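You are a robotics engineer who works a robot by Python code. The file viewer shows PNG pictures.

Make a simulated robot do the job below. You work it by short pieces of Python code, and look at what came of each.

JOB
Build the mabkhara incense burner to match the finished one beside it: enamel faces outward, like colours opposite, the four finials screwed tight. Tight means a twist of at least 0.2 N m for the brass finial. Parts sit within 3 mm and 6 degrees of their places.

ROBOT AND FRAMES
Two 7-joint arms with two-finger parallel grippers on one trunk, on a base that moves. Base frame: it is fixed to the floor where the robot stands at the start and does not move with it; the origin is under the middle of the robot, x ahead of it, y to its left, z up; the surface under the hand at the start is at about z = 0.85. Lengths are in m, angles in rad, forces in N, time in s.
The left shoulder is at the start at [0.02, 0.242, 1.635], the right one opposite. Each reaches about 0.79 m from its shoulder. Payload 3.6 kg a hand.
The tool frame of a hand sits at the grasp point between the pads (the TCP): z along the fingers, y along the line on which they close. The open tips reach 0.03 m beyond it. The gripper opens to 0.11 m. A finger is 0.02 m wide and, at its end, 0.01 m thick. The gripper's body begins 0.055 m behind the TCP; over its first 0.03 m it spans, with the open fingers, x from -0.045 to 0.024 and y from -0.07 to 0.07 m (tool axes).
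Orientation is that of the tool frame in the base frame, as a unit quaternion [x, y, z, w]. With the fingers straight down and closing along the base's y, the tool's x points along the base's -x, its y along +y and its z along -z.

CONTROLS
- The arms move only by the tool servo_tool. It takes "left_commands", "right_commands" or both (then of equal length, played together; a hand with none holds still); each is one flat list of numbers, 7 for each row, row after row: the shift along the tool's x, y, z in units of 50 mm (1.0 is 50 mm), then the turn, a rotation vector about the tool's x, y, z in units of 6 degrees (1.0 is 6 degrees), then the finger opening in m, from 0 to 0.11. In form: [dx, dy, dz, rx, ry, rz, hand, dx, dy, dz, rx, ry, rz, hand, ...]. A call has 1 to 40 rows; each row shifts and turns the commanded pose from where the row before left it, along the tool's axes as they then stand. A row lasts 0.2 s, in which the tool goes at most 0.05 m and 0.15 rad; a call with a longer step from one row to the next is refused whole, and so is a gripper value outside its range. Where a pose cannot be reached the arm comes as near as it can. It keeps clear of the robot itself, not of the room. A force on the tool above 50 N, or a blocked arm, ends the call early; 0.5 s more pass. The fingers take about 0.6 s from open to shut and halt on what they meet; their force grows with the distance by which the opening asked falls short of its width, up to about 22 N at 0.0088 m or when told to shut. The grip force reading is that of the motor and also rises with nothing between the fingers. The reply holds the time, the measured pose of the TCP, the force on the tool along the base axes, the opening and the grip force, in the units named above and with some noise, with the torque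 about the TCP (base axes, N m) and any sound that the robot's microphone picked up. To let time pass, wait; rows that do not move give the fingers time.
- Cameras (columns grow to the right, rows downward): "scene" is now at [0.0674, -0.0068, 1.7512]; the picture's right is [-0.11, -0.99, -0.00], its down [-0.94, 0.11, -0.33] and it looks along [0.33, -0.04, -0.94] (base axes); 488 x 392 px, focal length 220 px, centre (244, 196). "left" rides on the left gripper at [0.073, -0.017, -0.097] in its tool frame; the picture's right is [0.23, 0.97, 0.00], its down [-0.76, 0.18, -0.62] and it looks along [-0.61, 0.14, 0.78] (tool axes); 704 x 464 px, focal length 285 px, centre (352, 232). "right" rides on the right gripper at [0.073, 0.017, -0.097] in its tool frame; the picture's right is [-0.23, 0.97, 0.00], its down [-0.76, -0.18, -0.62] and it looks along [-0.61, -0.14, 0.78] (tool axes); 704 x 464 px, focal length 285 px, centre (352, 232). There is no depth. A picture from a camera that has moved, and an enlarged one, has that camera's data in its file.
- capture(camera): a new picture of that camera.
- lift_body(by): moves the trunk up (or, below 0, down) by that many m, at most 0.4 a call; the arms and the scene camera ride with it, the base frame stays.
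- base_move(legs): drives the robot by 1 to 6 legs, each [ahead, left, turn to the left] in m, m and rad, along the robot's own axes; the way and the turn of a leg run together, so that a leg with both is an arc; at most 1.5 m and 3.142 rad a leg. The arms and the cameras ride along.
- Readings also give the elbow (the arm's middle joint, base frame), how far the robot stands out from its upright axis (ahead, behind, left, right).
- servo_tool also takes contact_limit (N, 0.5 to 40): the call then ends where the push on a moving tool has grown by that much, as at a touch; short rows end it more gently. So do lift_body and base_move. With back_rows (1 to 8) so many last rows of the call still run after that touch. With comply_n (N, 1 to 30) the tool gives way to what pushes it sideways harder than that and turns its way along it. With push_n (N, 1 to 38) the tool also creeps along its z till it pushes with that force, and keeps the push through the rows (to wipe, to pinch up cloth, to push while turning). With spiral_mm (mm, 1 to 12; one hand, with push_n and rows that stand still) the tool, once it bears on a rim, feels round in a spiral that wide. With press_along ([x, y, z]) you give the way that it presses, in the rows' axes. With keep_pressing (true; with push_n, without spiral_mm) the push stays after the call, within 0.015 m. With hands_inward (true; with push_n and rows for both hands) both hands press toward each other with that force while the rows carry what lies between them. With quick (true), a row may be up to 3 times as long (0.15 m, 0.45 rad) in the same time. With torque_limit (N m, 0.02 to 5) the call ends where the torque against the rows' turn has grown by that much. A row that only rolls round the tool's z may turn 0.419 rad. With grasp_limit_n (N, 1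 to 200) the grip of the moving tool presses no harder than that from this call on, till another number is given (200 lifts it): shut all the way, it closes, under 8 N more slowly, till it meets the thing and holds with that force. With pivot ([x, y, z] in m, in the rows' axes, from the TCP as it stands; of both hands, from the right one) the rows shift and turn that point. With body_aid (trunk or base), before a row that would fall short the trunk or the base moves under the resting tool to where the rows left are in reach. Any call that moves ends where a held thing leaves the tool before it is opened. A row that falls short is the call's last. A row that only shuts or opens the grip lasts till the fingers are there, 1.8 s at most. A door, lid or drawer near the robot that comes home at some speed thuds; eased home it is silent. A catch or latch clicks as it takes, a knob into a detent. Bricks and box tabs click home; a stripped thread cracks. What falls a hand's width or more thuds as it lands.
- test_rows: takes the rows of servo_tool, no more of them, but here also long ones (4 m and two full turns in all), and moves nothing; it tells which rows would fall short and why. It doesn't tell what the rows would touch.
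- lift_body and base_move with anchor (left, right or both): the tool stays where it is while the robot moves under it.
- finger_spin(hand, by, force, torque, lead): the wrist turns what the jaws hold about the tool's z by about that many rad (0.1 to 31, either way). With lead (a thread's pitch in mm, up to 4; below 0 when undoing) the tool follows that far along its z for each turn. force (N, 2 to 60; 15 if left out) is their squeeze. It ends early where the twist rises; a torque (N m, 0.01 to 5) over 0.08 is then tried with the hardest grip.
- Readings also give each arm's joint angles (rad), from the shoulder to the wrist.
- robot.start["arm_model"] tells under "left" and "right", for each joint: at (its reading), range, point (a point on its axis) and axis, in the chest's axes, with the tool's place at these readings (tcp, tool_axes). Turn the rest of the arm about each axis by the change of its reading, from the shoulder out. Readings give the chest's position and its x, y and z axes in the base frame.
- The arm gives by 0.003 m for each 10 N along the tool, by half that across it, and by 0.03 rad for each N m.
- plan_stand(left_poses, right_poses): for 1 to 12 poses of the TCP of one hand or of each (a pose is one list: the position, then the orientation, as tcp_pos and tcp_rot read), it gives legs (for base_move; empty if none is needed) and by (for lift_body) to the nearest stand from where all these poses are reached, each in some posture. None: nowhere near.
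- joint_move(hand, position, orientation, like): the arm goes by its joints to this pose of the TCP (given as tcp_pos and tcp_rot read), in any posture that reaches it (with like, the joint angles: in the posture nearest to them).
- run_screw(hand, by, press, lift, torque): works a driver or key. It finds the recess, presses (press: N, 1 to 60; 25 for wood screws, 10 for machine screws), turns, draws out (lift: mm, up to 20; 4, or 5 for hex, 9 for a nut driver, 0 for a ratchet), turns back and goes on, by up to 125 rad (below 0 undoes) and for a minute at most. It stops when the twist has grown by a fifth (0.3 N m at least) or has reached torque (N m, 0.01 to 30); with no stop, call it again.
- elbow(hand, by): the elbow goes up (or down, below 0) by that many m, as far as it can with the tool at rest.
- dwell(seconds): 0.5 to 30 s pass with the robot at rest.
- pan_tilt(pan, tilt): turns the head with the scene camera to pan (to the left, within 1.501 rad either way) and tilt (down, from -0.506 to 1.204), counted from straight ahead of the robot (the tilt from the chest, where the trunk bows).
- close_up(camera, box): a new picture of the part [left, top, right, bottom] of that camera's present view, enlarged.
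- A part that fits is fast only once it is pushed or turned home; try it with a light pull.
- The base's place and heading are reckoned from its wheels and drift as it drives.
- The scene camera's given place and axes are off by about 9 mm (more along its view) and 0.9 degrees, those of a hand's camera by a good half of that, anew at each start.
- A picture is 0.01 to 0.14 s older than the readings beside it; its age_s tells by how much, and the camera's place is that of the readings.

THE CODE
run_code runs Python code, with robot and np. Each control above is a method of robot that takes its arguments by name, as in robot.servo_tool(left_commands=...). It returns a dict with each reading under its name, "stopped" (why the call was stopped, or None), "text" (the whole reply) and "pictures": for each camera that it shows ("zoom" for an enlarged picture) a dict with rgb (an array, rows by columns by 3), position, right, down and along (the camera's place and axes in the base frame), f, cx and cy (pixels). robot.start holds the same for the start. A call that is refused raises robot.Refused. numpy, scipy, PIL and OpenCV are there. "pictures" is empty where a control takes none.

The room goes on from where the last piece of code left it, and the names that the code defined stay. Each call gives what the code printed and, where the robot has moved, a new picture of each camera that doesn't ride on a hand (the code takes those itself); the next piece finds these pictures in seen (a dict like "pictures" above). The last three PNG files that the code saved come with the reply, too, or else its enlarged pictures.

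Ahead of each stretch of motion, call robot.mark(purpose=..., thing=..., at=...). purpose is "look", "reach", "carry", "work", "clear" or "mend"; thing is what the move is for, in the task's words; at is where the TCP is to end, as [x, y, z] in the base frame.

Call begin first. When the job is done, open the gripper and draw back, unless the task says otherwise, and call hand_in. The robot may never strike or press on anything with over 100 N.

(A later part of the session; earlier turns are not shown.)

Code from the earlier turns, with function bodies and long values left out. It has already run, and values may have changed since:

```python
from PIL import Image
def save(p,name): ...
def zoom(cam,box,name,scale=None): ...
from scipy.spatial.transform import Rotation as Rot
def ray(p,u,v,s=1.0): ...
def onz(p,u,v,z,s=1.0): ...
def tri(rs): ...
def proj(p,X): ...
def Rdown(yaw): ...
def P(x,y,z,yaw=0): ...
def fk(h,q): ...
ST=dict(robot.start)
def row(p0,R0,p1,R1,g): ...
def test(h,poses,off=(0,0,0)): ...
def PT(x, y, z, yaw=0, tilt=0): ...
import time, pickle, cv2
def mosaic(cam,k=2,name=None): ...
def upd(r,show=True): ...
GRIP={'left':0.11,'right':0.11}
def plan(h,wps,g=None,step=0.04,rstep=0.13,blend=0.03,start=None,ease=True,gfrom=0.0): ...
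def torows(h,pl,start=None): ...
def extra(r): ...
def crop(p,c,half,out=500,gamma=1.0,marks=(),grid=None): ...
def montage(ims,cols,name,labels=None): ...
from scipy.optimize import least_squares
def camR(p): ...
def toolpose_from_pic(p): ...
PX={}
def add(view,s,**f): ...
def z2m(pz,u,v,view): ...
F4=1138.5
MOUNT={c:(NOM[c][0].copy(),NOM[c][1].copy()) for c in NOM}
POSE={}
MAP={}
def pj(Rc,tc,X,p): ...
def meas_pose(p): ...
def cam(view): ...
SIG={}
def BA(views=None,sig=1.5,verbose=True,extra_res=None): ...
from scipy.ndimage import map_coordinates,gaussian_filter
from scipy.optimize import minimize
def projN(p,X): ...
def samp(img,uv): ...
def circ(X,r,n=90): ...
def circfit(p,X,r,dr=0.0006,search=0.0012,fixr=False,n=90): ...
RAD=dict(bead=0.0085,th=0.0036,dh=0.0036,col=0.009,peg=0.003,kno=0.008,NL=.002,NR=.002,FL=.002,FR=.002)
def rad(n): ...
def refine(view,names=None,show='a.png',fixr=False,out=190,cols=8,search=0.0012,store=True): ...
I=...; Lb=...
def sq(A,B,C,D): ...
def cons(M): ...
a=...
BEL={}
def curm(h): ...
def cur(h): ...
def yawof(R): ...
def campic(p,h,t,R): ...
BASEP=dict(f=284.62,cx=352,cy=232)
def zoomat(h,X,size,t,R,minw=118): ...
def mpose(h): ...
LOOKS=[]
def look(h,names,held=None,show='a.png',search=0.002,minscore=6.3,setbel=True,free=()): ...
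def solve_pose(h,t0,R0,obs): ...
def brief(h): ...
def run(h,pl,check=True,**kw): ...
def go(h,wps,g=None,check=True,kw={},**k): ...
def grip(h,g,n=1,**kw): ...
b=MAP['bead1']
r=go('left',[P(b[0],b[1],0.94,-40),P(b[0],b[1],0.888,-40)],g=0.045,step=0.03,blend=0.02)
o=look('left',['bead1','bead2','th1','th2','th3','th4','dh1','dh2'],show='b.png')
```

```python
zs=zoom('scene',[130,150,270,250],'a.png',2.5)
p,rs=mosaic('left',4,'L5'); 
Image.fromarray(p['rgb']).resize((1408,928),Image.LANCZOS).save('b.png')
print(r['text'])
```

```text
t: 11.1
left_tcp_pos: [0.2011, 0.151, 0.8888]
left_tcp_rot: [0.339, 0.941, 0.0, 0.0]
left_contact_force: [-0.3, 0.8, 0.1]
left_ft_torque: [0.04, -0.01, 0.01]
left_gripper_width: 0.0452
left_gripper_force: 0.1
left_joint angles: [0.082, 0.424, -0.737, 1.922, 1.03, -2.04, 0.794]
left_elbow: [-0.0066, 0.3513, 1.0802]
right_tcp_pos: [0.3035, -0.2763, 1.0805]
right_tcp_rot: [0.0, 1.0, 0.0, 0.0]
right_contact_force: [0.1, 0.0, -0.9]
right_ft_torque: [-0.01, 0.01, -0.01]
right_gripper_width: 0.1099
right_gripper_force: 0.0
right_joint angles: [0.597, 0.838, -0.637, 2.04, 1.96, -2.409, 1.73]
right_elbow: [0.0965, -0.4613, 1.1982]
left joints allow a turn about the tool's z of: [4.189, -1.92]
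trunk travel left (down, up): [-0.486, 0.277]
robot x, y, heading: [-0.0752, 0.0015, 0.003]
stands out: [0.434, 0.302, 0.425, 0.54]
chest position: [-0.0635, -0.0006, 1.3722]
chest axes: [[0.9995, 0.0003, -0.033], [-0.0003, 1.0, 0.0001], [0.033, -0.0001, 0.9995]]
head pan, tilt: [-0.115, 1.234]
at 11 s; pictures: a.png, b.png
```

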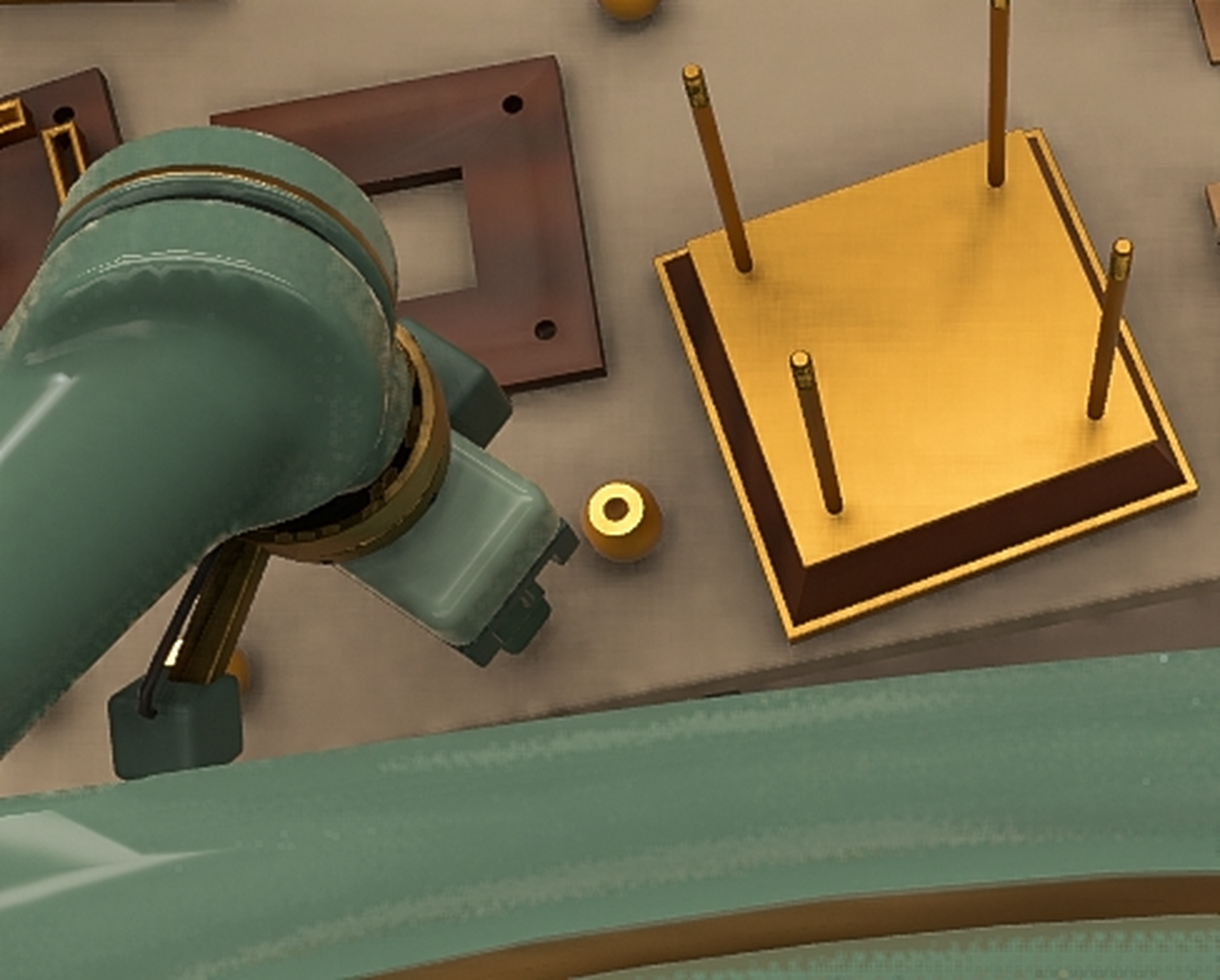

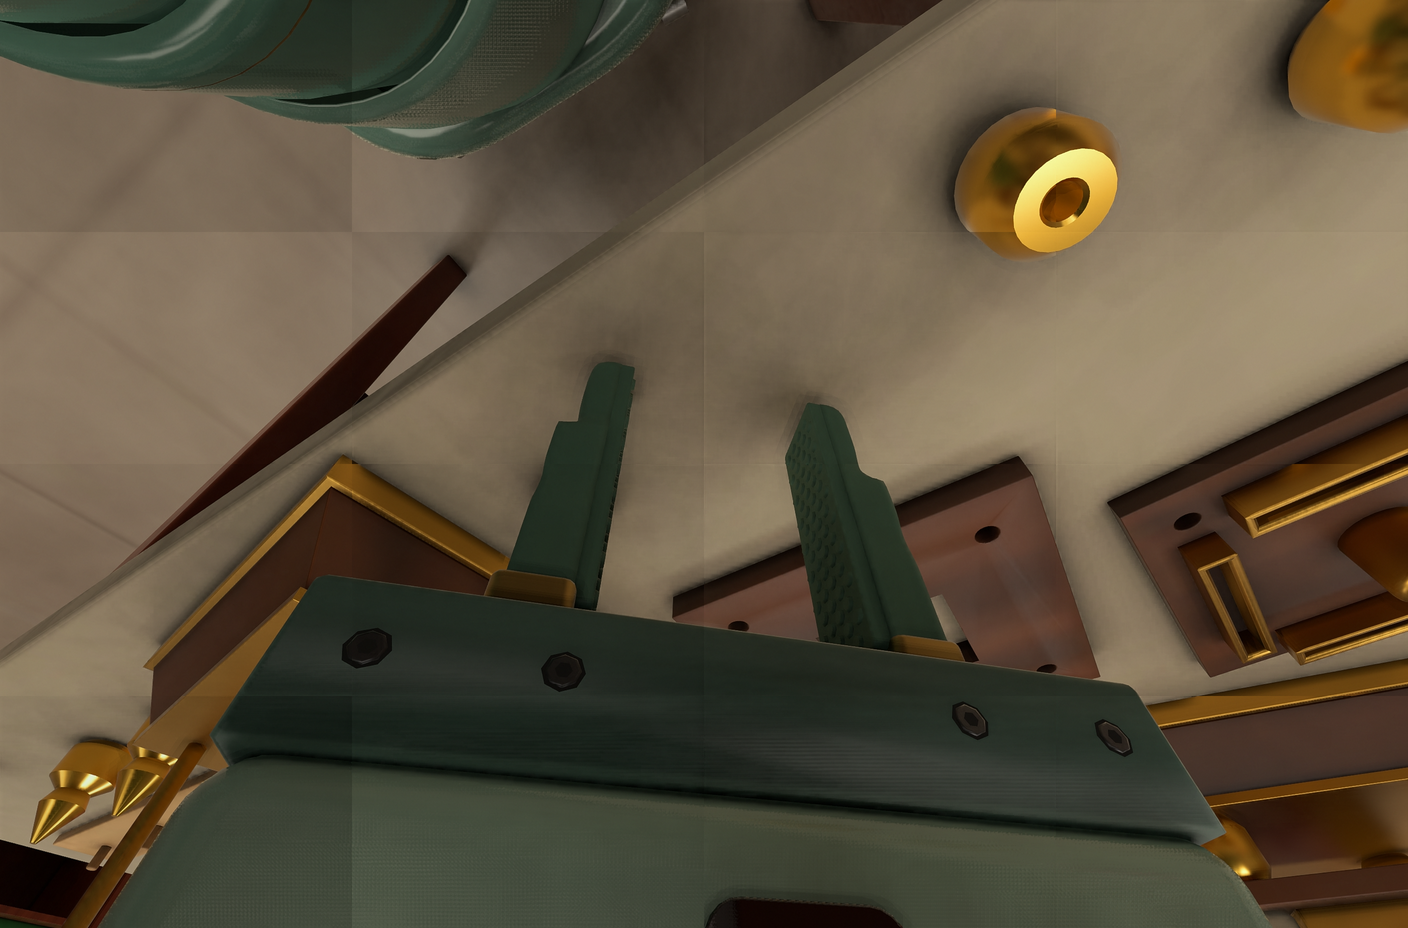

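```python
SCN={'rot':np.zeros(3),'t':np.zeros(3)}
def scenepic(p):
    p=dict(p); Rc=camR(p); t=np.array(p['position'])+Rc@SCN['t']; Rc=Rc@Rot.from_rotvec(SCN['rot']).as_matrix()
    p.update(position=t,right=Rc[:,0],down=Rc[:,1],along=Rc[:,2]); return p
def scal(pairs):
    def f(x):
        SCN['rot'],SCN['t']=x[:3],x[3:]
        return np.concatenate([np.ravel([(projN(scenepic(p),X)-uv)/p['f']*1000/0.5 for p,X,uv in pairs]),x/np.array([.015]*3+[.009]*3)])
    s=least_squares(f,np.zeros(6),x_scale=1e-3); e=f(s.x); print('scene corr',s.x*1000,'res mrad',np.round(e[:-6]*.5,2))
pairs=[(zs,MAP[n],np.array(uv)/2.5) for n,uv in dict(NL=(801,358),NR=(1122,245),FL=(693,72),th1=(546,329),th4=(513,103)).items()]
scal(pairs)
def szoom(X,size):
    p=scenepic(robot.capture(camera='scene')['pictures']['scene']); c=projN(p,X)
    hh=max(33,size*p['f']/((np.array(X)-p['position'])@p['along'])); hw=hh*488/392
    x0=int(np.clip(c[0]-hw,0,488-2*hw)); y0=int(np.clip(c[1]-hh,0,392-2*hh))
    return robot.close_up(camera='scene',box=[x0,y0,x0+int(2*hw),y0+int(2*hh)])['pictures']['zoom']
MAP['bead1']=onz(scenepic(zs),615,508,0.8749,2.5); print(MAP['bead1'])
def slook(names,search=0.003,show='a.png',cal=()):
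    ims=[];labs=[];prs=[];out={}
    for n in names:
        z=szoom(MAP[n],0.02); p=scenepic(z); r=rad(n); f=circfit(p,MAP[n],r,dr=r*.04,search=search)
        Y,rr,sc=f; uv=projN(p,Y); cc=projN(p,circ(Y,rr,40)); out[n]=(z,uv,sc)
        ims.append(crop(p,uv,max(np.abs(cc-uv).max()*2,14),190,gamma=.7,marks=[cc])); labs.append('%s r%.2f s%.1f'%(n,rr*1000,sc))
        if n in cal and sc>6: prs.append((z,MAP[n],uv))
    if prs: scal(prs)
    res={}
    for n,(z,uv,sc) in out.items():
        res[n]=onz(scenepic(z),*uv,MAP[n][2]); print(n,res[n],'diff mm',np.round((res[n]-MAP[n])*1000,1),'s %.1f'%sc)
    if show: montage(ims,min(8,len(ims)),show,labs)
    return res
cal=['NL','NR','FL','FR','th1','th4','dh3','col1','col2','bead4']
res=slook(cal+['bead1'],cal=cal)
```

```text
scene corr [-7.5667 10.002  -2.7434 -4.1842 -4.3392 -3.4874] res mrad [ 0.11 -0.07  0.09  0.2  -0.3  -0.17  0.07 -0.28  0.03  0.32]
[0.2146 0.0955 0.8749]
scene corr [-5.146   7.8225 -4.0417 -3.0927 -3.7261 -0.0285] res mrad [-0.01  0.02  0.03  0.04  0.06 -0.11 -0.03 -0.11 -0.06 -0.03 -0.05 -0.02  0.1   0.16 -0.08  0.16  0.06  0.06 -0.03 -0.15]
NL [0.2035 0.0216 1.0183] diff mm [ 0. -0.  0.] s 10.3
NR [ 0.2266 -0.0676  1.0183] diff mm [0. 0. 0.] s 10.0
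FL [0.2925 0.0447 1.0183] diff mm [-0.1  0.   0. ] s 8.2
FR [ 0.3156 -0.0445  1.0183] diff mm [-0.1 -0.   0. ] s 8.3
th1 [0.2896 0.1188 0.8588] diff mm [-0. -0.  0.] s 8.6
th4 [0.3812 0.1274 0.8588] diff mm [-0. -0.  0.] s 10.0
dh3 [0.3728 0.3814 0.857 ] diff mm [0.1 0.1 0. ] s 10.4
col1 [ 0.3011 -0.1332  0.9271] diff mm [ 0.1 -0.1  0. ] s 7.2
col2 [ 0.3469 -0.1932  0.9211] diff mm [0. 0. 0.] s 8.5
bead4 [0.4275 0.0825 0.8749] diff mm [-0.1 -0.   0. ] s 6.6
bead1 [0.2149 0.0947 0.8749] diff mm [ 0.3 -0.8  0. ] s 11.5
at 11 s; pictures: a.png
```

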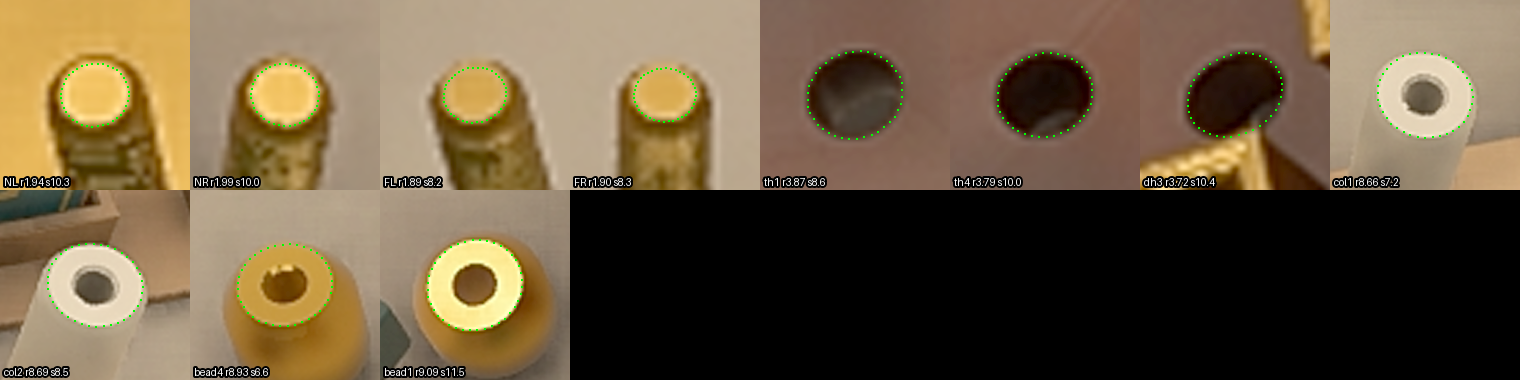

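```python
MAP['bead1']=res['bead1']; b=MAP['bead1']; YP=14.52
p0,R0=cur('left')
robot.mark(purpose='mend',thing='first brass bead (it has shifted)',at=[b[0],b[1],0.888])
r=go('left',[P(p0[0],p0[1],0.925,-43),P(b[0],b[1],0.93,YP-90),P(b[0],b[1],0.888,YP-90)],step=0.02,rstep=0.11,blend=0.012)
o=look('left',['bead1','th1','th2','th4','dh1'],show='b.png')
Image.fromarray(o['pic']['rgb']).save('c.png')
```

```text
left t 13.8 p [0.2153 0.0942 0.8876] yaw -75.46 tilt [-1.2 -1.6] F [-1.5, -0.4, -0.7] T [0.0, 0.0, 0.0] w 0.0452 gf 0.1 
   q [0.255, 0.342, -0.932, 1.806, 1.066, -2.035, 0.318] elb [0.0416, 0.3245, 1.0835] chest [-0.0635, -0.0007, 1.3722] stopped None
  >> left joints allow a turn about the tool's z of: [3.665, -1.92]
   meas-target mm [ 0.4 -0.5 -0.4] rows 11
loc [0.2157 0.0945 0.888 ] yaw -75.66 tilt [-1.6433 -1.9362] | vs meas mm [ 0.4484 -0.2926 -0.177 ] mrad [ 0.4406 -0.0487 -2.9362]
    vs belief mm [ 0.7493 -0.2077  0.0417] mrad [-1.9388  1.6402 -3.1975]
    res px {'bead1': [0.1, -0.0], 'th1': [-0.2, -0.1], 'th2': [0.1, 0.1], 'th4': [0.1, -0.0]}
at 14 s; pictures: scene, b.png, c.png
```

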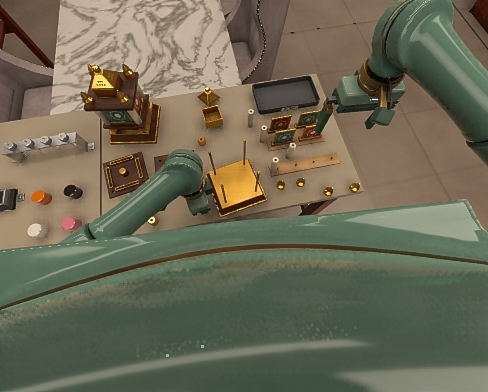

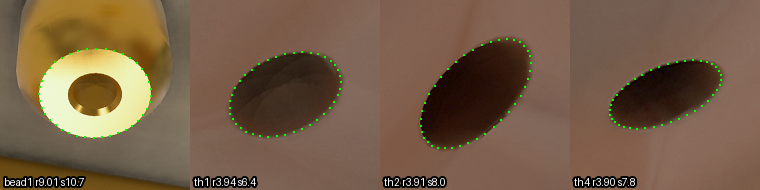

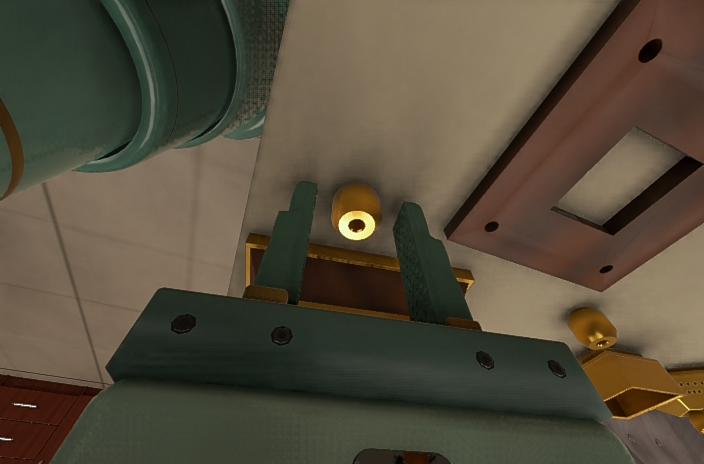

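```python
r=grip('left',0.0)
zg=cur('left')[0][2]; print('zg',zg)
n='NL'; X=MAP[n]; p0,_=cur('left')
robot.mark(purpose='carry',thing='first brass bead onto the near left rod',at=[X[0],X[1],0.97])
r=go('left',[P(p0[0],p0[1],1.075,YP-90),P(X[0],X[1],1.075,YP-90),P(X[0],X[1],1.068,YP-90)],step=0.035,blend=0.015)
o=look('left',['NL','NR','FL','FR','th1','th2','th3','th4','bead4'],held={'bead':([0,0,zg-0.8749],0.009)},show='b.png')
z=robot.close_up(camera='left',box=[250,140,470,285])['pictures']['zoom']; save(z,'c.png')
Image.fromarray(o['pic']['rgb']).save('a.png')
```

```text
left t 14.3 p [0.2156 0.0942 0.8871] yaw -75.46 tilt [-2.4 -3.2] F [-0.6, -0.2, 0.7] T [0.0, 0.01, 0.0] w 0.0252 gf 22.2 
   q [0.257, 0.342, -0.932, 1.803, 1.066, -2.032, 0.316] elb [0.0416, 0.3245, 1.0835] chest [-0.0635, -0.0007, 1.3722] stopped None
  >> left_mean force: [-0.17, -0.37, 0.21]
  >> right_mean force: [-0.19, -0.06, -0.29]
  >> left joints allow a turn about the tool's z of: [3.665, -1.92]
   meas-target mm [-0.1 -0.3 -0.9] rows 1
zg 0.8880417488295517
left t 16.5 p [0.2046 0.0213 1.07  ] yaw -75.05 tilt [1.2 1.6] F [0.2, -0.1, -0.6] T [0.01, -0.01, 0.01] w 0.0252 gf 21.3 
   q [0.939, 0.279, -1.351, 2.098, 1.92, -2.403, 1.257] elb [0.2039, 0.3017, 1.1864] chest [-0.0636, 0.0005, 1.3714] stopped None
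  >> left joints allow a turn about the tool's z of: [4.363, -1.92]
   meas-target mm [ 1.2 -0.3  2. ] rows 9
loc [0.2043 0.0218 1.0686] yaw -75.23 tilt [1.4442 2.7794] | vs meas mm [-0.0844 -0.2616 -0.161 ] mrad [ 0.3085 -0.1541 -2.2985]
    vs belief mm [0.8593 0.1844 0.5517] mrad [ 2.7763 -1.4503  4.3933]
    res px {'FL': [-0.1, -0.0], 'th1': [0.1, 0.0], 'th4': [0.0, 0.0], 'bead4': [-0.1, -0.0]}
    held bead [-0.1456  0.0861 13.1417] r 9.03
at 17 s; pictures: scene, b.png, c.png, a.png
```

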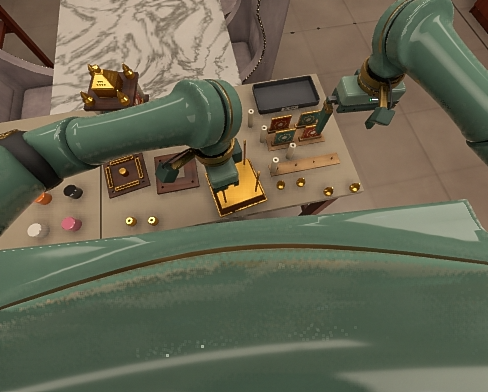

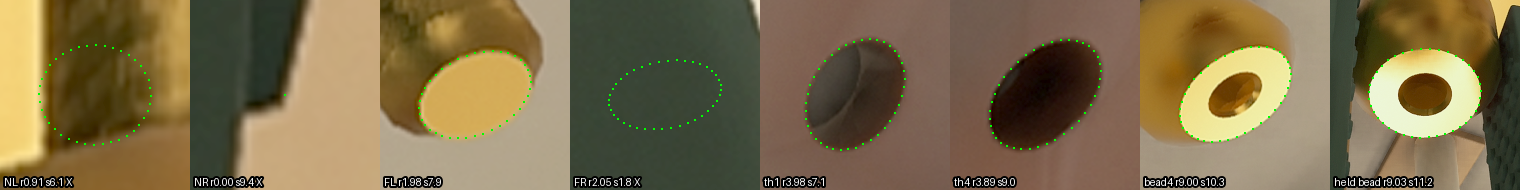

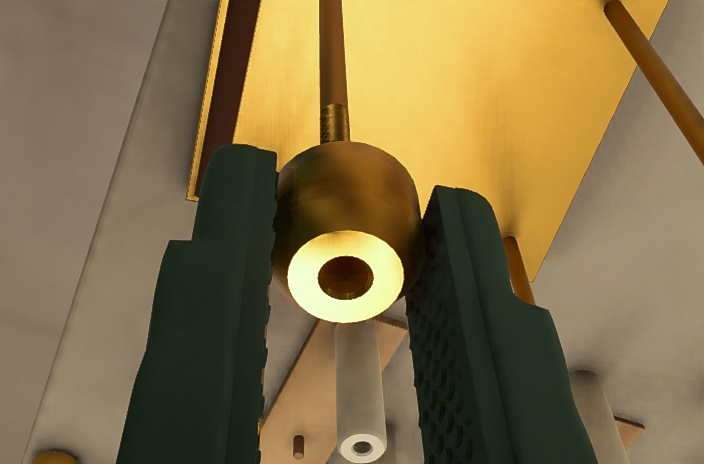

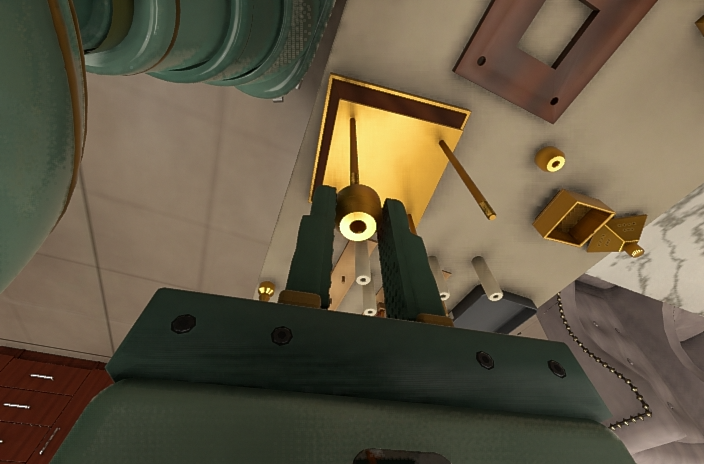

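```python
def line(h,targets,g=None):
    """explicit rows: list of (pos,R)"""
    return [(np.array(p,float),R,GRIP[h] if g is None else g) for p,R in targets]
def insert(h,X,off,yaw,zs,limit=5,**kw):
    R=Rdown(np.radians(yaw)); d=R.apply([off[0],off[1],0])
    return run(h,line(h,[([X[0]-d[0],X[1]-d[1],z],R) for z in zs]),contact_limit=limit,**kw)
r=insert('left',MAP['NL'],o['held']['bead'],YP-90,[1.062,1.052,1.035,1.0,0.968])
o=look('left',['FL','th1','th2','th3','th4','bead4'],held={'bead':([0,0,zg-0.8749],0.009)},show='b.png')
Image.fromarray(o['pic']['rgb']).save('a.png')
```

```text
left t 20.3 p [0.2025 0.021  0.9974] yaw -75.62 tilt [0.9 4.4] F [3.0, 0.0, -0.3] T [0.01, -0.04, 0.01] w 0.0252 gf 21.8 
   q [0.682, 0.274, -1.29, 1.979, 1.593, -2.339, 0.998] elb [0.1497, 0.2962, 1.1275] chest [-0.0625, -0.0003, 1.372] stopped stopped in row 5 (left hand): the force on the tool changed by as much as was asked; the commanded pose now lies on the row's line, as far along as the tool got
  >> left joints allow a turn about the tool's z of: [4.014, -1.92]
  >> stopped in row 5 (left hand): the force on the tool changed by as much as was asked; the commanded pose now lies on the row's line, as far along as the tool got
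   meas-target mm [-0.8 -0.7 29.4] rows 5
loc [0.2029 0.0212 0.9967] yaw -75.73 tilt [0.3881 2.6556] | vs meas mm [-0.1469  0.2269 -0.2596] mrad [-0.791   0.3624 -1.9416]
    res px {'FL': [0.0, -0.1], 'th1': [-0.1, -0.1], 'th4': [0.1, 0.1], 'bead4': [-0.1, 0.0]}
    held bead [-0.1457  0.1104 13.1417] r 9.02
at 20 s; pictures: scene, b.png, a.png
```

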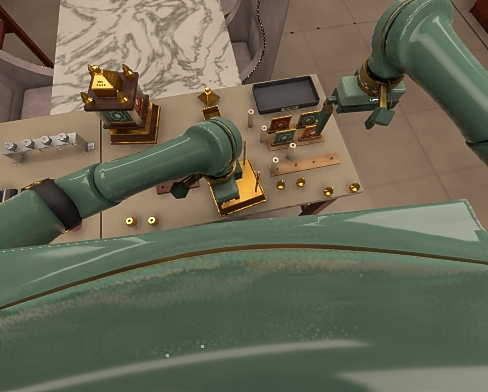

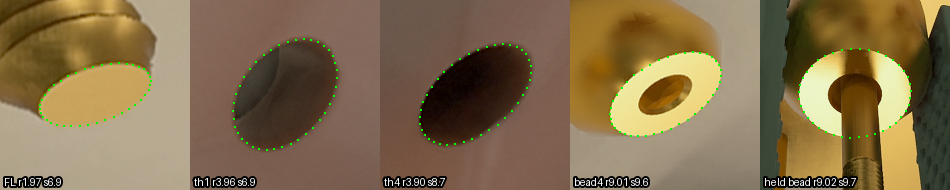

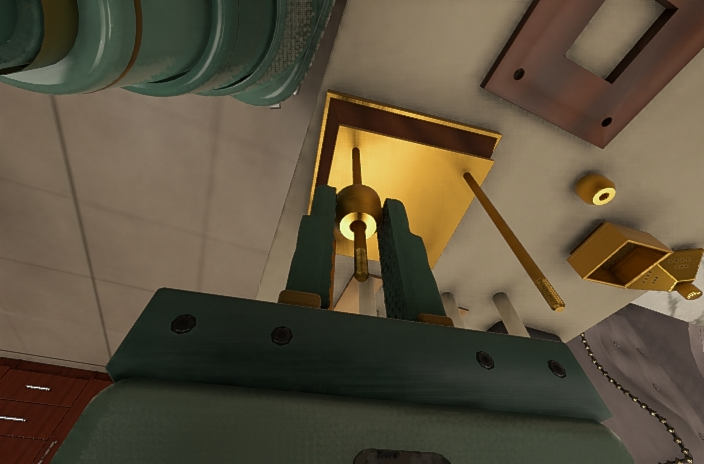

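```python
r=insert('left',MAP['NL']+[0.0004,0,0],o['held']['bead'],YP-90,[0.99,0.968],limit=10)
robot.mark(purpose='clear',thing='first brass bead',at=[0.19,0.09,0.985])
r=grip('left',0.045)
b=MAP['bead2']; p0,_=cur('left')
robot.mark(purpose='reach',thing='second brass bead',at=[b[0],b[1],0.888])
r=go('left',[P(p0[0]-0.012,p0[1]+0.05,0.985,YP-90),P(b[0],b[1],0.97,-55),P(b[0],b[1],0.93,-55)],step=0.035,blend=0.02)
o=look('left',['bead3','th1','th2','th3','th4','dh1'],free=['bead2'],show='b.png')
Image.fromarray(o['pic']['rgb']).save('a.png')
```

```text
left t 21.8 p [0.2039 0.0198 0.9682] yaw -75.05 tilt [-0.9 -4.4] F [0.1, 0.7, -0.1] T [-0.03, -0.04, -0.01] w 0.0252 gf 22.2 
   q [0.613, 0.274, -1.278, 1.915, 1.45, -2.236, 0.869] elb [0.1316, 0.3011, 1.1207] chest [-0.063, -0.0003, 1.372] stopped None
  >> left joints allow a turn about the tool's z of: [3.84, -2.443]
   meas-target mm [ 0.2 -1.9  0.2] rows 2
left t 22.4 p [0.2043 0.0218 0.9684] yaw -75.05 tilt [-2.1 -6. ] F [0.7, 0.1, -0.9] T [0.01, 0.01, -0.01] w 0.0449 gf 0.0 
   q [0.613, 0.278, -1.278, 1.918, 1.452, -2.236, 0.869] elb [0.1336, 0.303, 1.1191] chest [-0.0629, -0.0003, 1.372] stopped None
  >> left_mean force: [-0.09, 0.29, 0.16]
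  >> right_mean force: [0.03, 0.2, -0.48]
  >> left joints allow a turn about the tool's z of: [3.84, -2.443]
   meas-target mm [0.6 0.1 0.4] rows 1
left t 24.5 p [0.1777 0.2329 0.9271] yaw -54.67 tilt [-0.9 -1.8] F [-0.3, -1.0, 0.4] T [-0.04, 0.0, -0.04] w 0.0449 gf 0.1 
   q [0.302, 0.918, -1.038, 2.15, 1.21, -1.744, 0.656] elb [0.025, 0.4768, 1.1742] chest [-0.063, -0.0001, 1.3722] stopped None
  >> left joints allow a turn about the tool's z of: [3.84, -2.967]
   meas-target mm [ 0.3 -2.  -2.9] rows 9
loc [0.1778 0.2343 0.9271] yaw -54.82 tilt [ 0.0563 -1.7787] | vs meas mm [-0.61    0.422   0.0878] mrad [-0.0224 -0.1737 -2.3173]
    res px {'bead3': [0.0, -0.1], 'dh1': [-0.1, 0.1]}
    bead2 [0.1773 0.2349 0.8749] moved mm [-0.0324 -0.0334  0.    ]
at 25 s; pictures: scene, b.png, a.png
```

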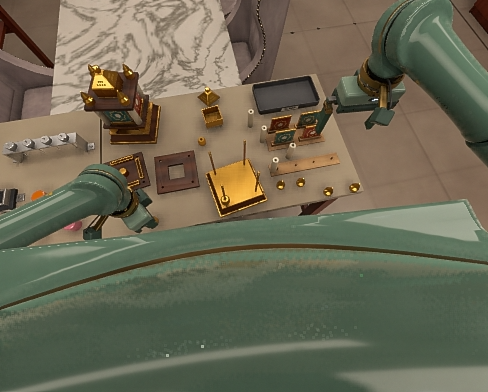

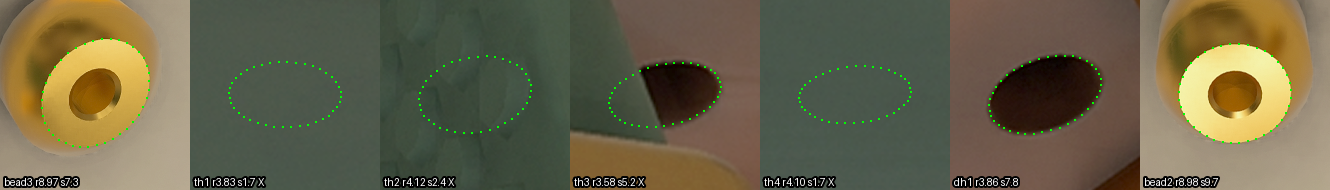

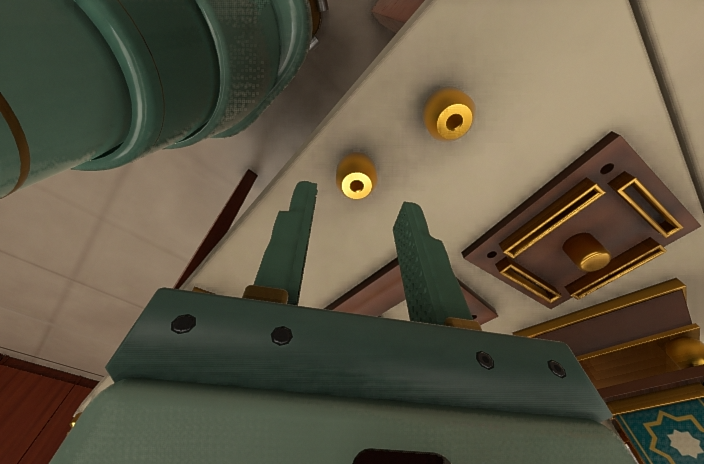

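```python
def pick_bead(n,yaw,feats):
    global zg
    b=MAP[n]
    go('left',[P(b[0],b[1],0.888,yaw)],step=0.025)
    o=look('left',feats+[n],show=None)
    assert n in o['obs'], 'bead not seen'
    d=o['R'].inv().apply(b-o['t']); print('bead in tool',d*1000); assert abs(d[0])<0.003 and abs(d[1])<0.005
    grip('left',0.0); zg=o['t'][2]
    assert 0.023<ST['left_gripper_width']<0.028
pick_bead('bead2',-55,['bead3','dh1','dh2','th2'])
X=MAP['NR']; b=MAP['bead2']
robot.mark(purpose='carry',thing='second brass bead onto the near right rod',at=[X[0],X[1],0.968])
r=go('left',[P(b[0],b[1],0.93,-55),P(0.2,0.12,1.078,-57),P(X[0],X[1],1.078,-60),P(X[0],X[1],1.068,-60)],step=0.04,blend=0.02)
o=look('left',['NL','FL','FR','th1','col1','col2','bead4'],held={'bead':([0,0,zg-0.8749],0.009)},show='b.png')
Image.fromarray(o['pic']['rgb']).save('a.png')
```

```text
left t 25.6 p [0.1745 0.2346 0.8886] yaw -54.67 tilt [ 0.9 -2.7] F [-0.6, 0.1, -0.4] T [-0.04, -0.01, 0.0] w 0.0449 gf 0.1 
   q [0.258, 0.874, -1.058, 2.037, 1.1, -1.63, 0.572] elb [0.0215, 0.4639, 1.1635] chest [-0.063, -0.0002, 1.3722] stopped None
  >> left joints allow a turn about the tool's z of: [3.84, -3.142]
   meas-target mm [-2.9 -0.3  0.6] rows 3
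loc [0.176  0.2343 0.8895] yaw -54.87 tilt [ 1.7247 -1.7078] | vs meas mm [ 0.6524 -0.7023  0.6979] mrad [ 0.0972 -0.8661 -3.0509]
    vs belief mm [-1.4002 -0.6151  1.5449] mrad [-1.7098 -1.7227  2.3523]
    res px {'dh1': [-0.0, 0.1], 'dh2': [-0.0, 0.0]}
Traceback (most recent call last):
  File "code29", line 11, in <module>
    pick_bead('bead2',-55,['bead3','dh1','dh2','th2'])
    ~~~~~~~~~^^^^^^^^^^^^^^^^^^^^^^^^^^^^^^^^^^^^^^^^^
  File "code29", line 7, in pick_bead
    assert n in o['obs'], 'bead not seen'
           ^^^^^^^^^^^^^
AssertionError: bead not seen
at 26 s; pictures: scene, 336_zoom.png, 337_zoom.png, 338_zoom.png
```

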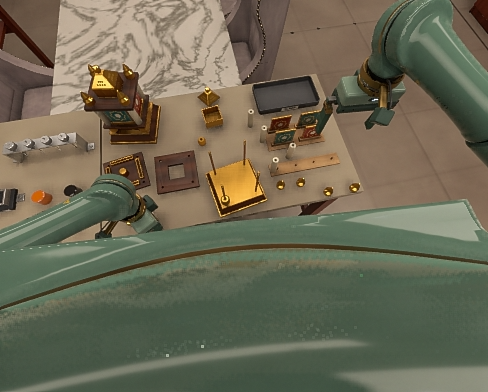

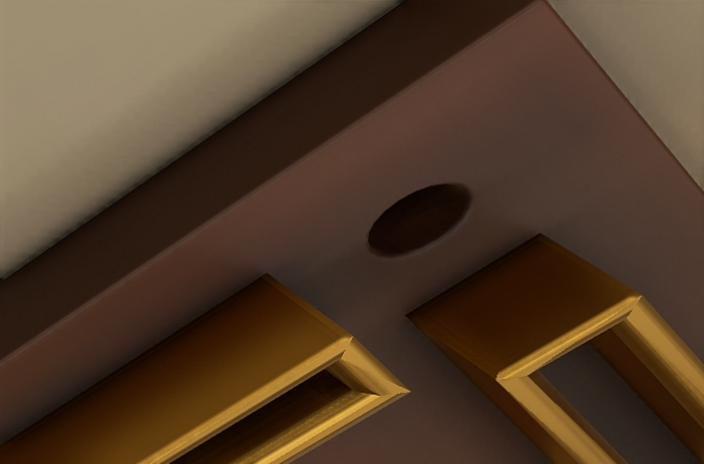

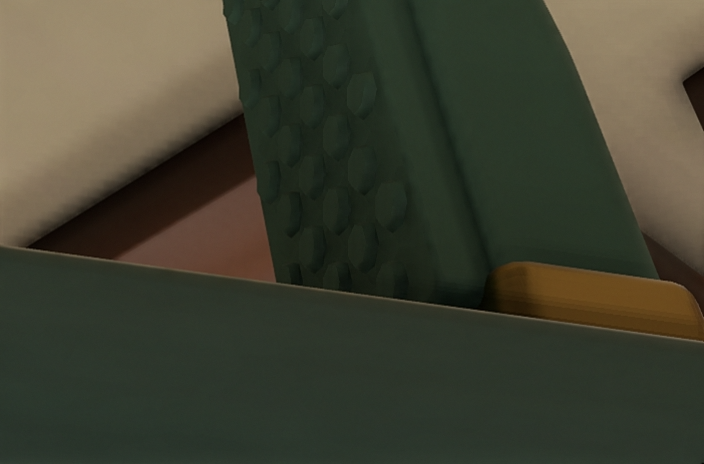

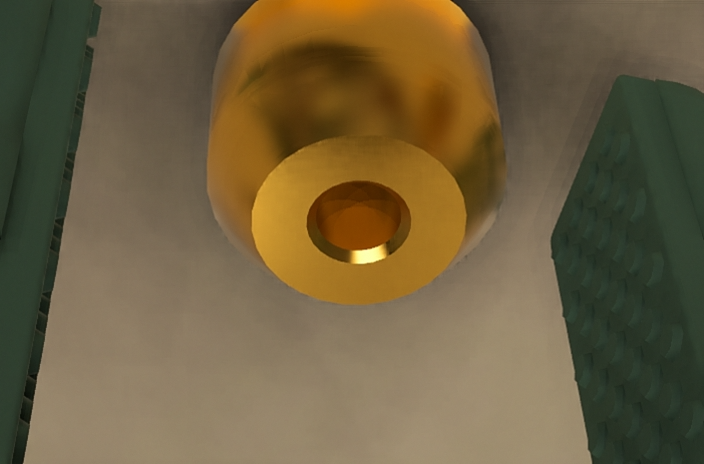

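```python
def circfit(p,X,r,dr=0.0006,search=0.0012,fixr=False,n=90):
    X=np.array(X,float); c=projN(p,X)
    px=np.linalg.norm(X-p['position'])/p['f']
    hw=int((r+dr+search)/px*2.2)+12; x0=max(0,int(c[0])-hw); y0=max(0,int(c[1])-hw)
    sub=p['rgb'][y0:int(c[1])+hw,x0:int(c[0])+hw].astype(np.float32)
    if sub.size<300: return None
    sub0=np.sqrt(sub+4)*16; H,W=p['rgb'].shape[:2]
    U=circ([0,0,0],1,n)
    def scores(img,C,rr,d):
        a=projN(p,C[:,None,:]+(rr+d)*U); b=projN(p,C[:,None,:]+(rr-d)*U)
        ok=(a[...,0]>1)&(a[...,1]>1)&(a[...,0]<W-1)&(a[...,1]<H-1)
        g=np.linalg.norm(samp(img,a-[x0,y0])-samp(img,b-[x0,y0]),axis=-1)
        return np.mean(np.sqrt(g+2)*ok,axis=1)
    d=max(px*0.9,0.0001); st=max(d*0.9,search/22); gs=np.arange(-search,search+1e-9,st)
    G=np.array([[a,b,0] for a in gs for b in gs]); img=cv2.GaussianBlur(sub0,(0,0),max(0.7,0.4*st/px))
    best=None
    for rr in ([r] if (fixr or dr<0.0005) else np.linspace(r-dr,r+dr,7)):
        s=scores(img,X+G,rr,max(d,st*1.2)); i=s.argmax()
        if best is None or s[i]>best[0]: best=(s[i],G[i,0],G[i,1],rr)
    img=cv2.GaussianBlur(sub0,(0,0),0.7); q0=np.array(best[1:])
    def score(q): return -scores(img,(X+[q[0],q[1],0])[None],r if fixr else np.clip(q[2],r-dr*2.5,r+dr*2.5),d)[0]
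    o=minimize(score,q0,method='Nelder-Mead',options=dict(initial_simplex=np.vstack([q0,q0+np.eye(3)*st*0.6]),xatol=5e-6,fatol=1e-4))
    return X+[o.x[0],o.x[1],0],(r if fixr else np.clip(o.x[2],r-dr*2.5,r+dr*2.5)),-o.fun
BEL['left']=None
o=look('left',['bead3','dh1','dh2','bead2'],show='c.png',search=0.003,minscore=5.5)
d=o['R'].inv().apply(MAP['bead2']-o['t']); print('bead in tool',d*1000); assert 'bead2' in o['obs'] and abs(d[0])<0.003
grip('left',0.0); zg=o['t'][2]
X=MAP['NR']; b=MAP['bead2']
robot.mark(purpose='carry',thing='second brass bead onto the near right rod',at=[X[0],X[1],0.968])
r=go('left',[P(b[0],b[1],0.93,-55),P(0.2,0.12,1.078,-57),P(X[0],X[1],1.078,-60),P(X[0],X[1],1.069,-60)],step=0.04,blend=0.02)
o=look('left',['NL','FL','FR','th1','col1','col2','bead4'],held={'bead':([0,0,zg-0.8749],0.009)},show='b.png',search=0.003)
Image.fromarray(o['pic']['rgb']).save('a.png')
```

```text
loc [0.1759 0.2344 0.8895] yaw -54.88 tilt [ 2.284  -1.9069] | vs meas mm [ 0.56   -0.6607  0.6736] mrad [-0.1006 -1.4262 -3.3648]
    res px {'bead3': [-0.1, -0.2], 'dh1': [0.1, 0.1], 'dh2': [-0.0, 0.1], 'bead2': [0.1, 0.1]}
bead in tool [-0.3474  1.5395 14.6236]
left t 26.2 p [0.1748 0.2349 0.8891] yaw -54.67 tilt [ 1.8 -0.9] F [-0.6, 0.0, 0.6] T [0.0, 0.07, 0.01] w 0.0242 gf 21.6 
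   q [0.26, 0.876, -1.058, 2.039, 1.103, -1.632, 0.572] elb [0.0215, 0.4639, 1.1635] chest [-0.0632, 0.0002, 1.3722] stopped None
  >> left_mean force: [0.15, 0.13, 0.41]
  >> right_mean force: [0.01, -0.09, -0.24]
  >> left joints allow a turn about the tool's z of: [3.84, -3.142]
   meas-target mm [-1.1  0.5 -0.4] rows 1
left t 29.1 p [ 0.2265 -0.0658  1.0689] yaw -59.75 tilt [-3.5  2. ] F [-0.8, 0.5, -0.2] T [-0.04, 0.02, 0.02] w 0.0242 gf 21.8 
   q [0.96, 0.002, -1.342, 1.77, 1.861, -2.391, 1.456] elb [0.2067, 0.2136, 1.1877] chest [-0.0629, 0.0004, 1.372] stopped None
  >> left joints allow a turn about the tool's z of: [4.538, -1.571]
   meas-target mm [-0.   1.8 -0.1] rows 12
loc [ 0.2266 -0.0654  1.0689] yaw -59.91 tilt [-0.7207 -0.9032] | vs meas mm [-0.9929 -0.0856  0.3148] mrad [-3.1336 -2.3704 -2.1496]
    vs belief mm [ 0.0819  2.1715 -0.1218] mrad [-0.9026  0.7213  1.506 ]
    res px {'NL': [0.1, -0.1], 'FL': [-0.1, -0.1], 'FR': [-0.1, -0.1], 'col2': [0.1, 0.5], 'bead4': [-0.0, 0.2]}
    held bead [-0.9716 -0.029  14.6206] r 8.98
at 29 s; pictures: scene, c.png, b.png, a.png
```

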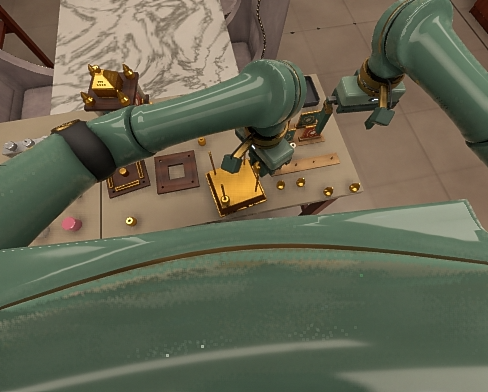

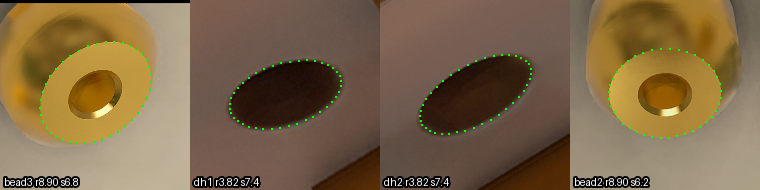

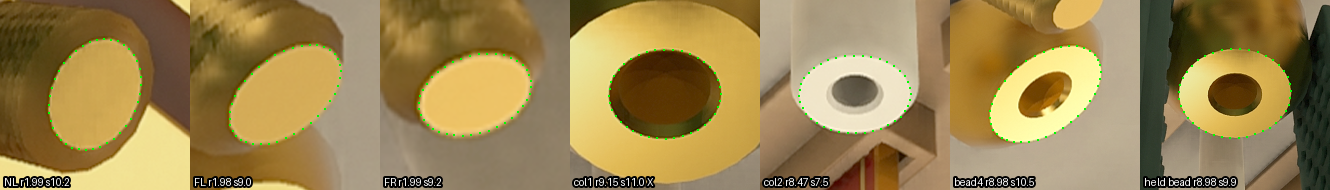

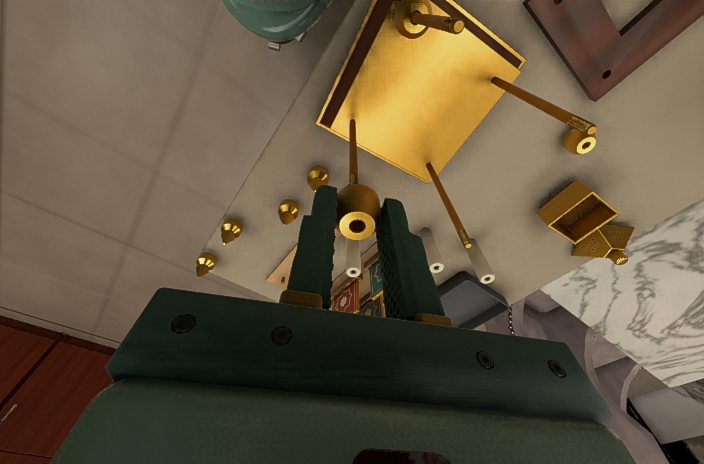

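```python
def snap(h,name,show=None):
    p,_=mosaic(h,4,name); t,R=cur(h); POSE[name]=(t.copy(),R.as_matrix())
    if show: Image.fromarray(p['rgb']).resize((1408,928),Image.LANCZOS).save(show)
    return cam(name)
snap('left','L6')
def place_bead(n,yaw,feats,off):
    X=MAP[n]; zb=zg-0.851
    run('left',line('left',[(X-Rdown(np.radians(yaw)).apply([off[0],off[1],0])+[0,0,zb+0.004],Rdown(np.radians(yaw)))]*2))
    o=look('left',feats,show='b.png',search=0.003)
    e=o['t']+o['R'].apply([off[0],off[1],zb])-X; print('bead bottom - rod tip mm',e*1000)
    r=insert('left',X,off,yaw,[X[2]+zb+0.001,X[2]+zb-0.015,1.0,0.968],limit=8)
    return r
r=place_bead('NR',-60,['NL','FL','FR','col2','bead4'],o['held']['bead'])
o=look('left',['NL','FL','FR','col2','bead4'],show='c.png',search=0.003)
Image.fromarray(o['pic']['rgb']).save('a.png')
```

```text
left t 29.8 p [ 0.2248 -0.0666  1.0617] yaw -59.90 tilt [-3.5  2. ] F [-0.3, -0.2, -0.6] T [0.0, 0.01, 0.01] w 0.0242 gf 21.3 
   q [0.941, -0.002, -1.344, 1.758, 1.829, -2.379, 1.433] elb [0.2078, 0.2154, 1.1842] chest [-0.0629, 0.0001, 1.372] stopped None
  >> left joints allow a turn about the tool's z of: [4.538, -1.571]
   meas-target mm [-1.3  0.1  0.9] rows 2
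loc [ 0.2258 -0.0668  1.0609] yaw -60.01 tilt [-2.7711  1.4731] | vs meas mm [ 0.4311 -0.4527 -1.2832] mrad [-1.2904  0.1372 -1.2244]
    vs belief mm [-0.2555 -0.1122  0.0967] mrad [ 1.4729  2.7713 -0.1483]
    res px {'NL': [0.1, 0.0], 'FL': [-0.1, 0.0], 'FR': [-0.2, -0.2], 'col2': [0.2, 0.2], 'bead4': [0.0, 0.0]}
bead bottom - rod tip mm [-0.3623 -0.0555  4.0944]
left t 34.0 p [ 0.2264 -0.0676  0.9671] yaw -59.90 tilt [-4.2  4.7] F [0.6, 0.6, -1.2] T [-0.04, 0.0, 0.01] w 0.0242 gf 22.1 
   q [0.702, -0.007, -1.319, 1.581, 1.412, -2.168, 1.094] elb [0.1549, 0.2109, 1.1325] chest [-0.0631, 0.0, 1.3722] stopped None
  >> left joints allow a turn about the tool's z of: [4.014, -1.92]
   meas-target mm [ 0.3 -0.9 -0.9] rows 4
loc [ 0.2262 -0.0672  0.9672] yaw -60.06 tilt [-2.7913  3.7531] | vs meas mm [-0.5157  0.091  -0.0645] mrad [-0.3703 -0.9346 -2.0408]
    vs belief mm [ 0.1194 -0.4763 -0.8434] mrad [ 3.7516  2.7934 -1.0957]
    res px {'NL': [-0.0, -0.0], 'bead4': [-0.0, 0.1]}
at 34 s; pictures: scene, b.png, c.png, a.png
```

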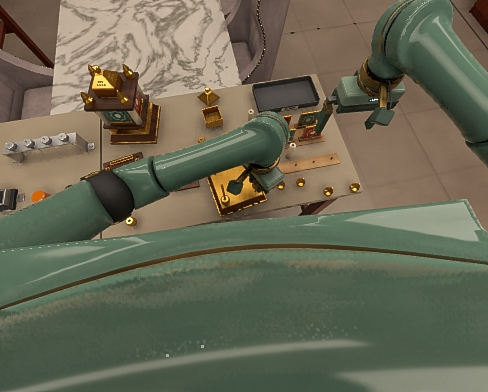

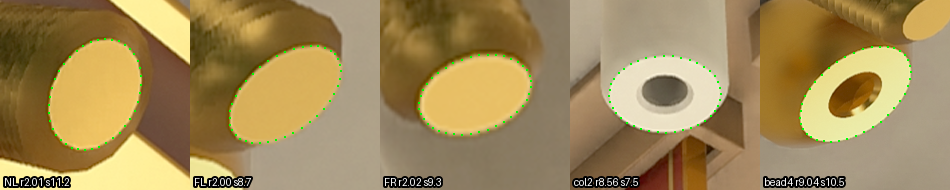

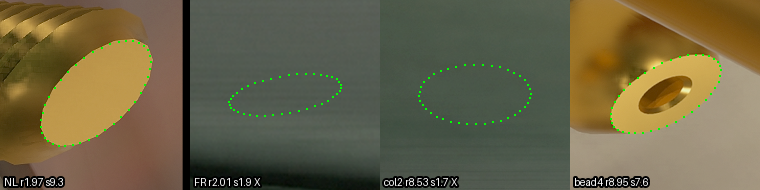

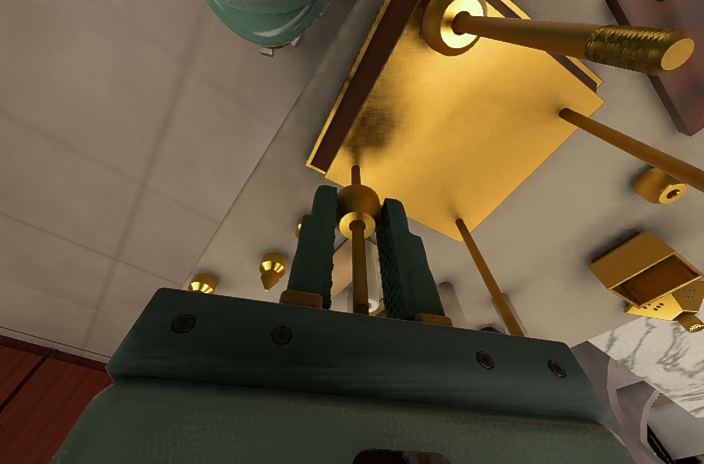

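```python
robot.mark(purpose='clear',thing='second brass bead',at=[0.2265,-0.0676,1.065])
grip('left',0.045)
b=MAP['bead3']; p0,_=cur('left')
robot.mark(purpose='reach',thing='third brass bead',at=[b[0],b[1],0.888])
r=go('left',[P(p0[0],p0[1],1.07,-60),P(0.2,0.1,1.07,-55),P(b[0],b[1],0.95,-45),P(b[0],b[1],0.889,-45)],step=0.04,blend=0.02)
def chk_bead(n,feats):
    global zg
    o=look('left',feats,free=[n],show='c.png',search=0.004,minscore=5.5)
    assert n in o['free'],'bead not seen'
    d=o['R'].inv().apply(o['free'][n]-o['t']); print('bead in tool',d*1000); assert abs(d[0])<0.0035 and 0.0105<d[2]<0.0165
    grip('left',0.0); zg=o['t'][2]; assert 0.023<ST['left_gripper_width']<0.028
chk_bead('bead3',['dh1','dh2','dh3','dh4','th2'])
X=MAP['FL']
robot.mark(purpose='carry',thing='third brass bead onto the far left rod',at=[X[0],X[1],0.968])
r=go('left',[P(b[0],b[1],0.93,-45),P(0.255,0.14,1.078,-55),P(X[0],X[1],1.078,-60),P(X[0],X[1],1.069,-60)],step=0.04,blend=0.02)
o=look('left',['NL','NR','FR','th1','th4','th3','col1','bead4'],held={'bead':([0,0,zg-0.8749],0.009)},show='b.png',search=0.003)
Image.fromarray(o['pic']['rgb']).save('a.png')
```

```text
left t 34.5 p [ 0.2249 -0.0676  0.967 ] yaw -59.90 tilt [-4.2  4.7] F [-0.4, 0.0, -0.2] T [0.0, -0.01, -0.01] w 0.0453 gf 0.0 
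   q [0.7, -0.007, -1.321, 1.581, 1.412, -2.168, 1.096] elb [0.1549, 0.2109, 1.1325] chest [-0.0631, 0.0, 1.3723] stopped None
  >> left_mean force: [0.08, -0.11, -0.51]
  >> right_mean force: [0.12, 0.16, -0.17]
  >> left joints allow a turn about the tool's z of: [4.014, -1.92]
   meas-target mm [-1.3 -0.4 -0.2] rows 1
left t 38.2 p [0.1847 0.296  0.8882] yaw -45.03 tilt [0. 0.] F [0.6, -0.1, -0.1] T [0.01, 0.02, 0.02] w 0.0453 gf 0.1 
   q [0.138, 0.979, -0.871, 1.997, 1.136, -1.524, 0.525] elb [-0.0057, 0.4897, 1.1806] chest [-0.0637, -0.0002, 1.3714] stopped None
  >> left joints allow a turn about the tool's z of: [3.665, -3.142]
   meas-target mm [ 2.1 -1.7 -0.8] rows 16
loc [0.1848 0.2952 0.8878] yaw -45.23 tilt [0.1522 0.5665] | vs meas mm [ 0.0714 -0.5267  0.0084] mrad [-0.0974 -0.0206 -1.4135]
    vs belief mm [ 2.1911 -2.462  -1.1597] mrad [ 0.5668 -0.151  -4.0188]
    res px {'dh2': [-0.0, 0.0]}
Traceback (most recent call last):
  File "code32", line 13, in <module>
    chk_bead('bead3',['dh1','dh2','dh3','dh4','th2'])
    ~~~~~~~~^^^^^^^^^^^^^^^^^^^^^^^^^^^^^^^^^^^^^^^^^
  File "code32", line 10, in chk_bead
    assert n in o['free'],'bead not seen'
           ^^^^^^^^^^^^^^
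AssertionError: bead not seen
at 38 s; pictures: scene, c.png
```

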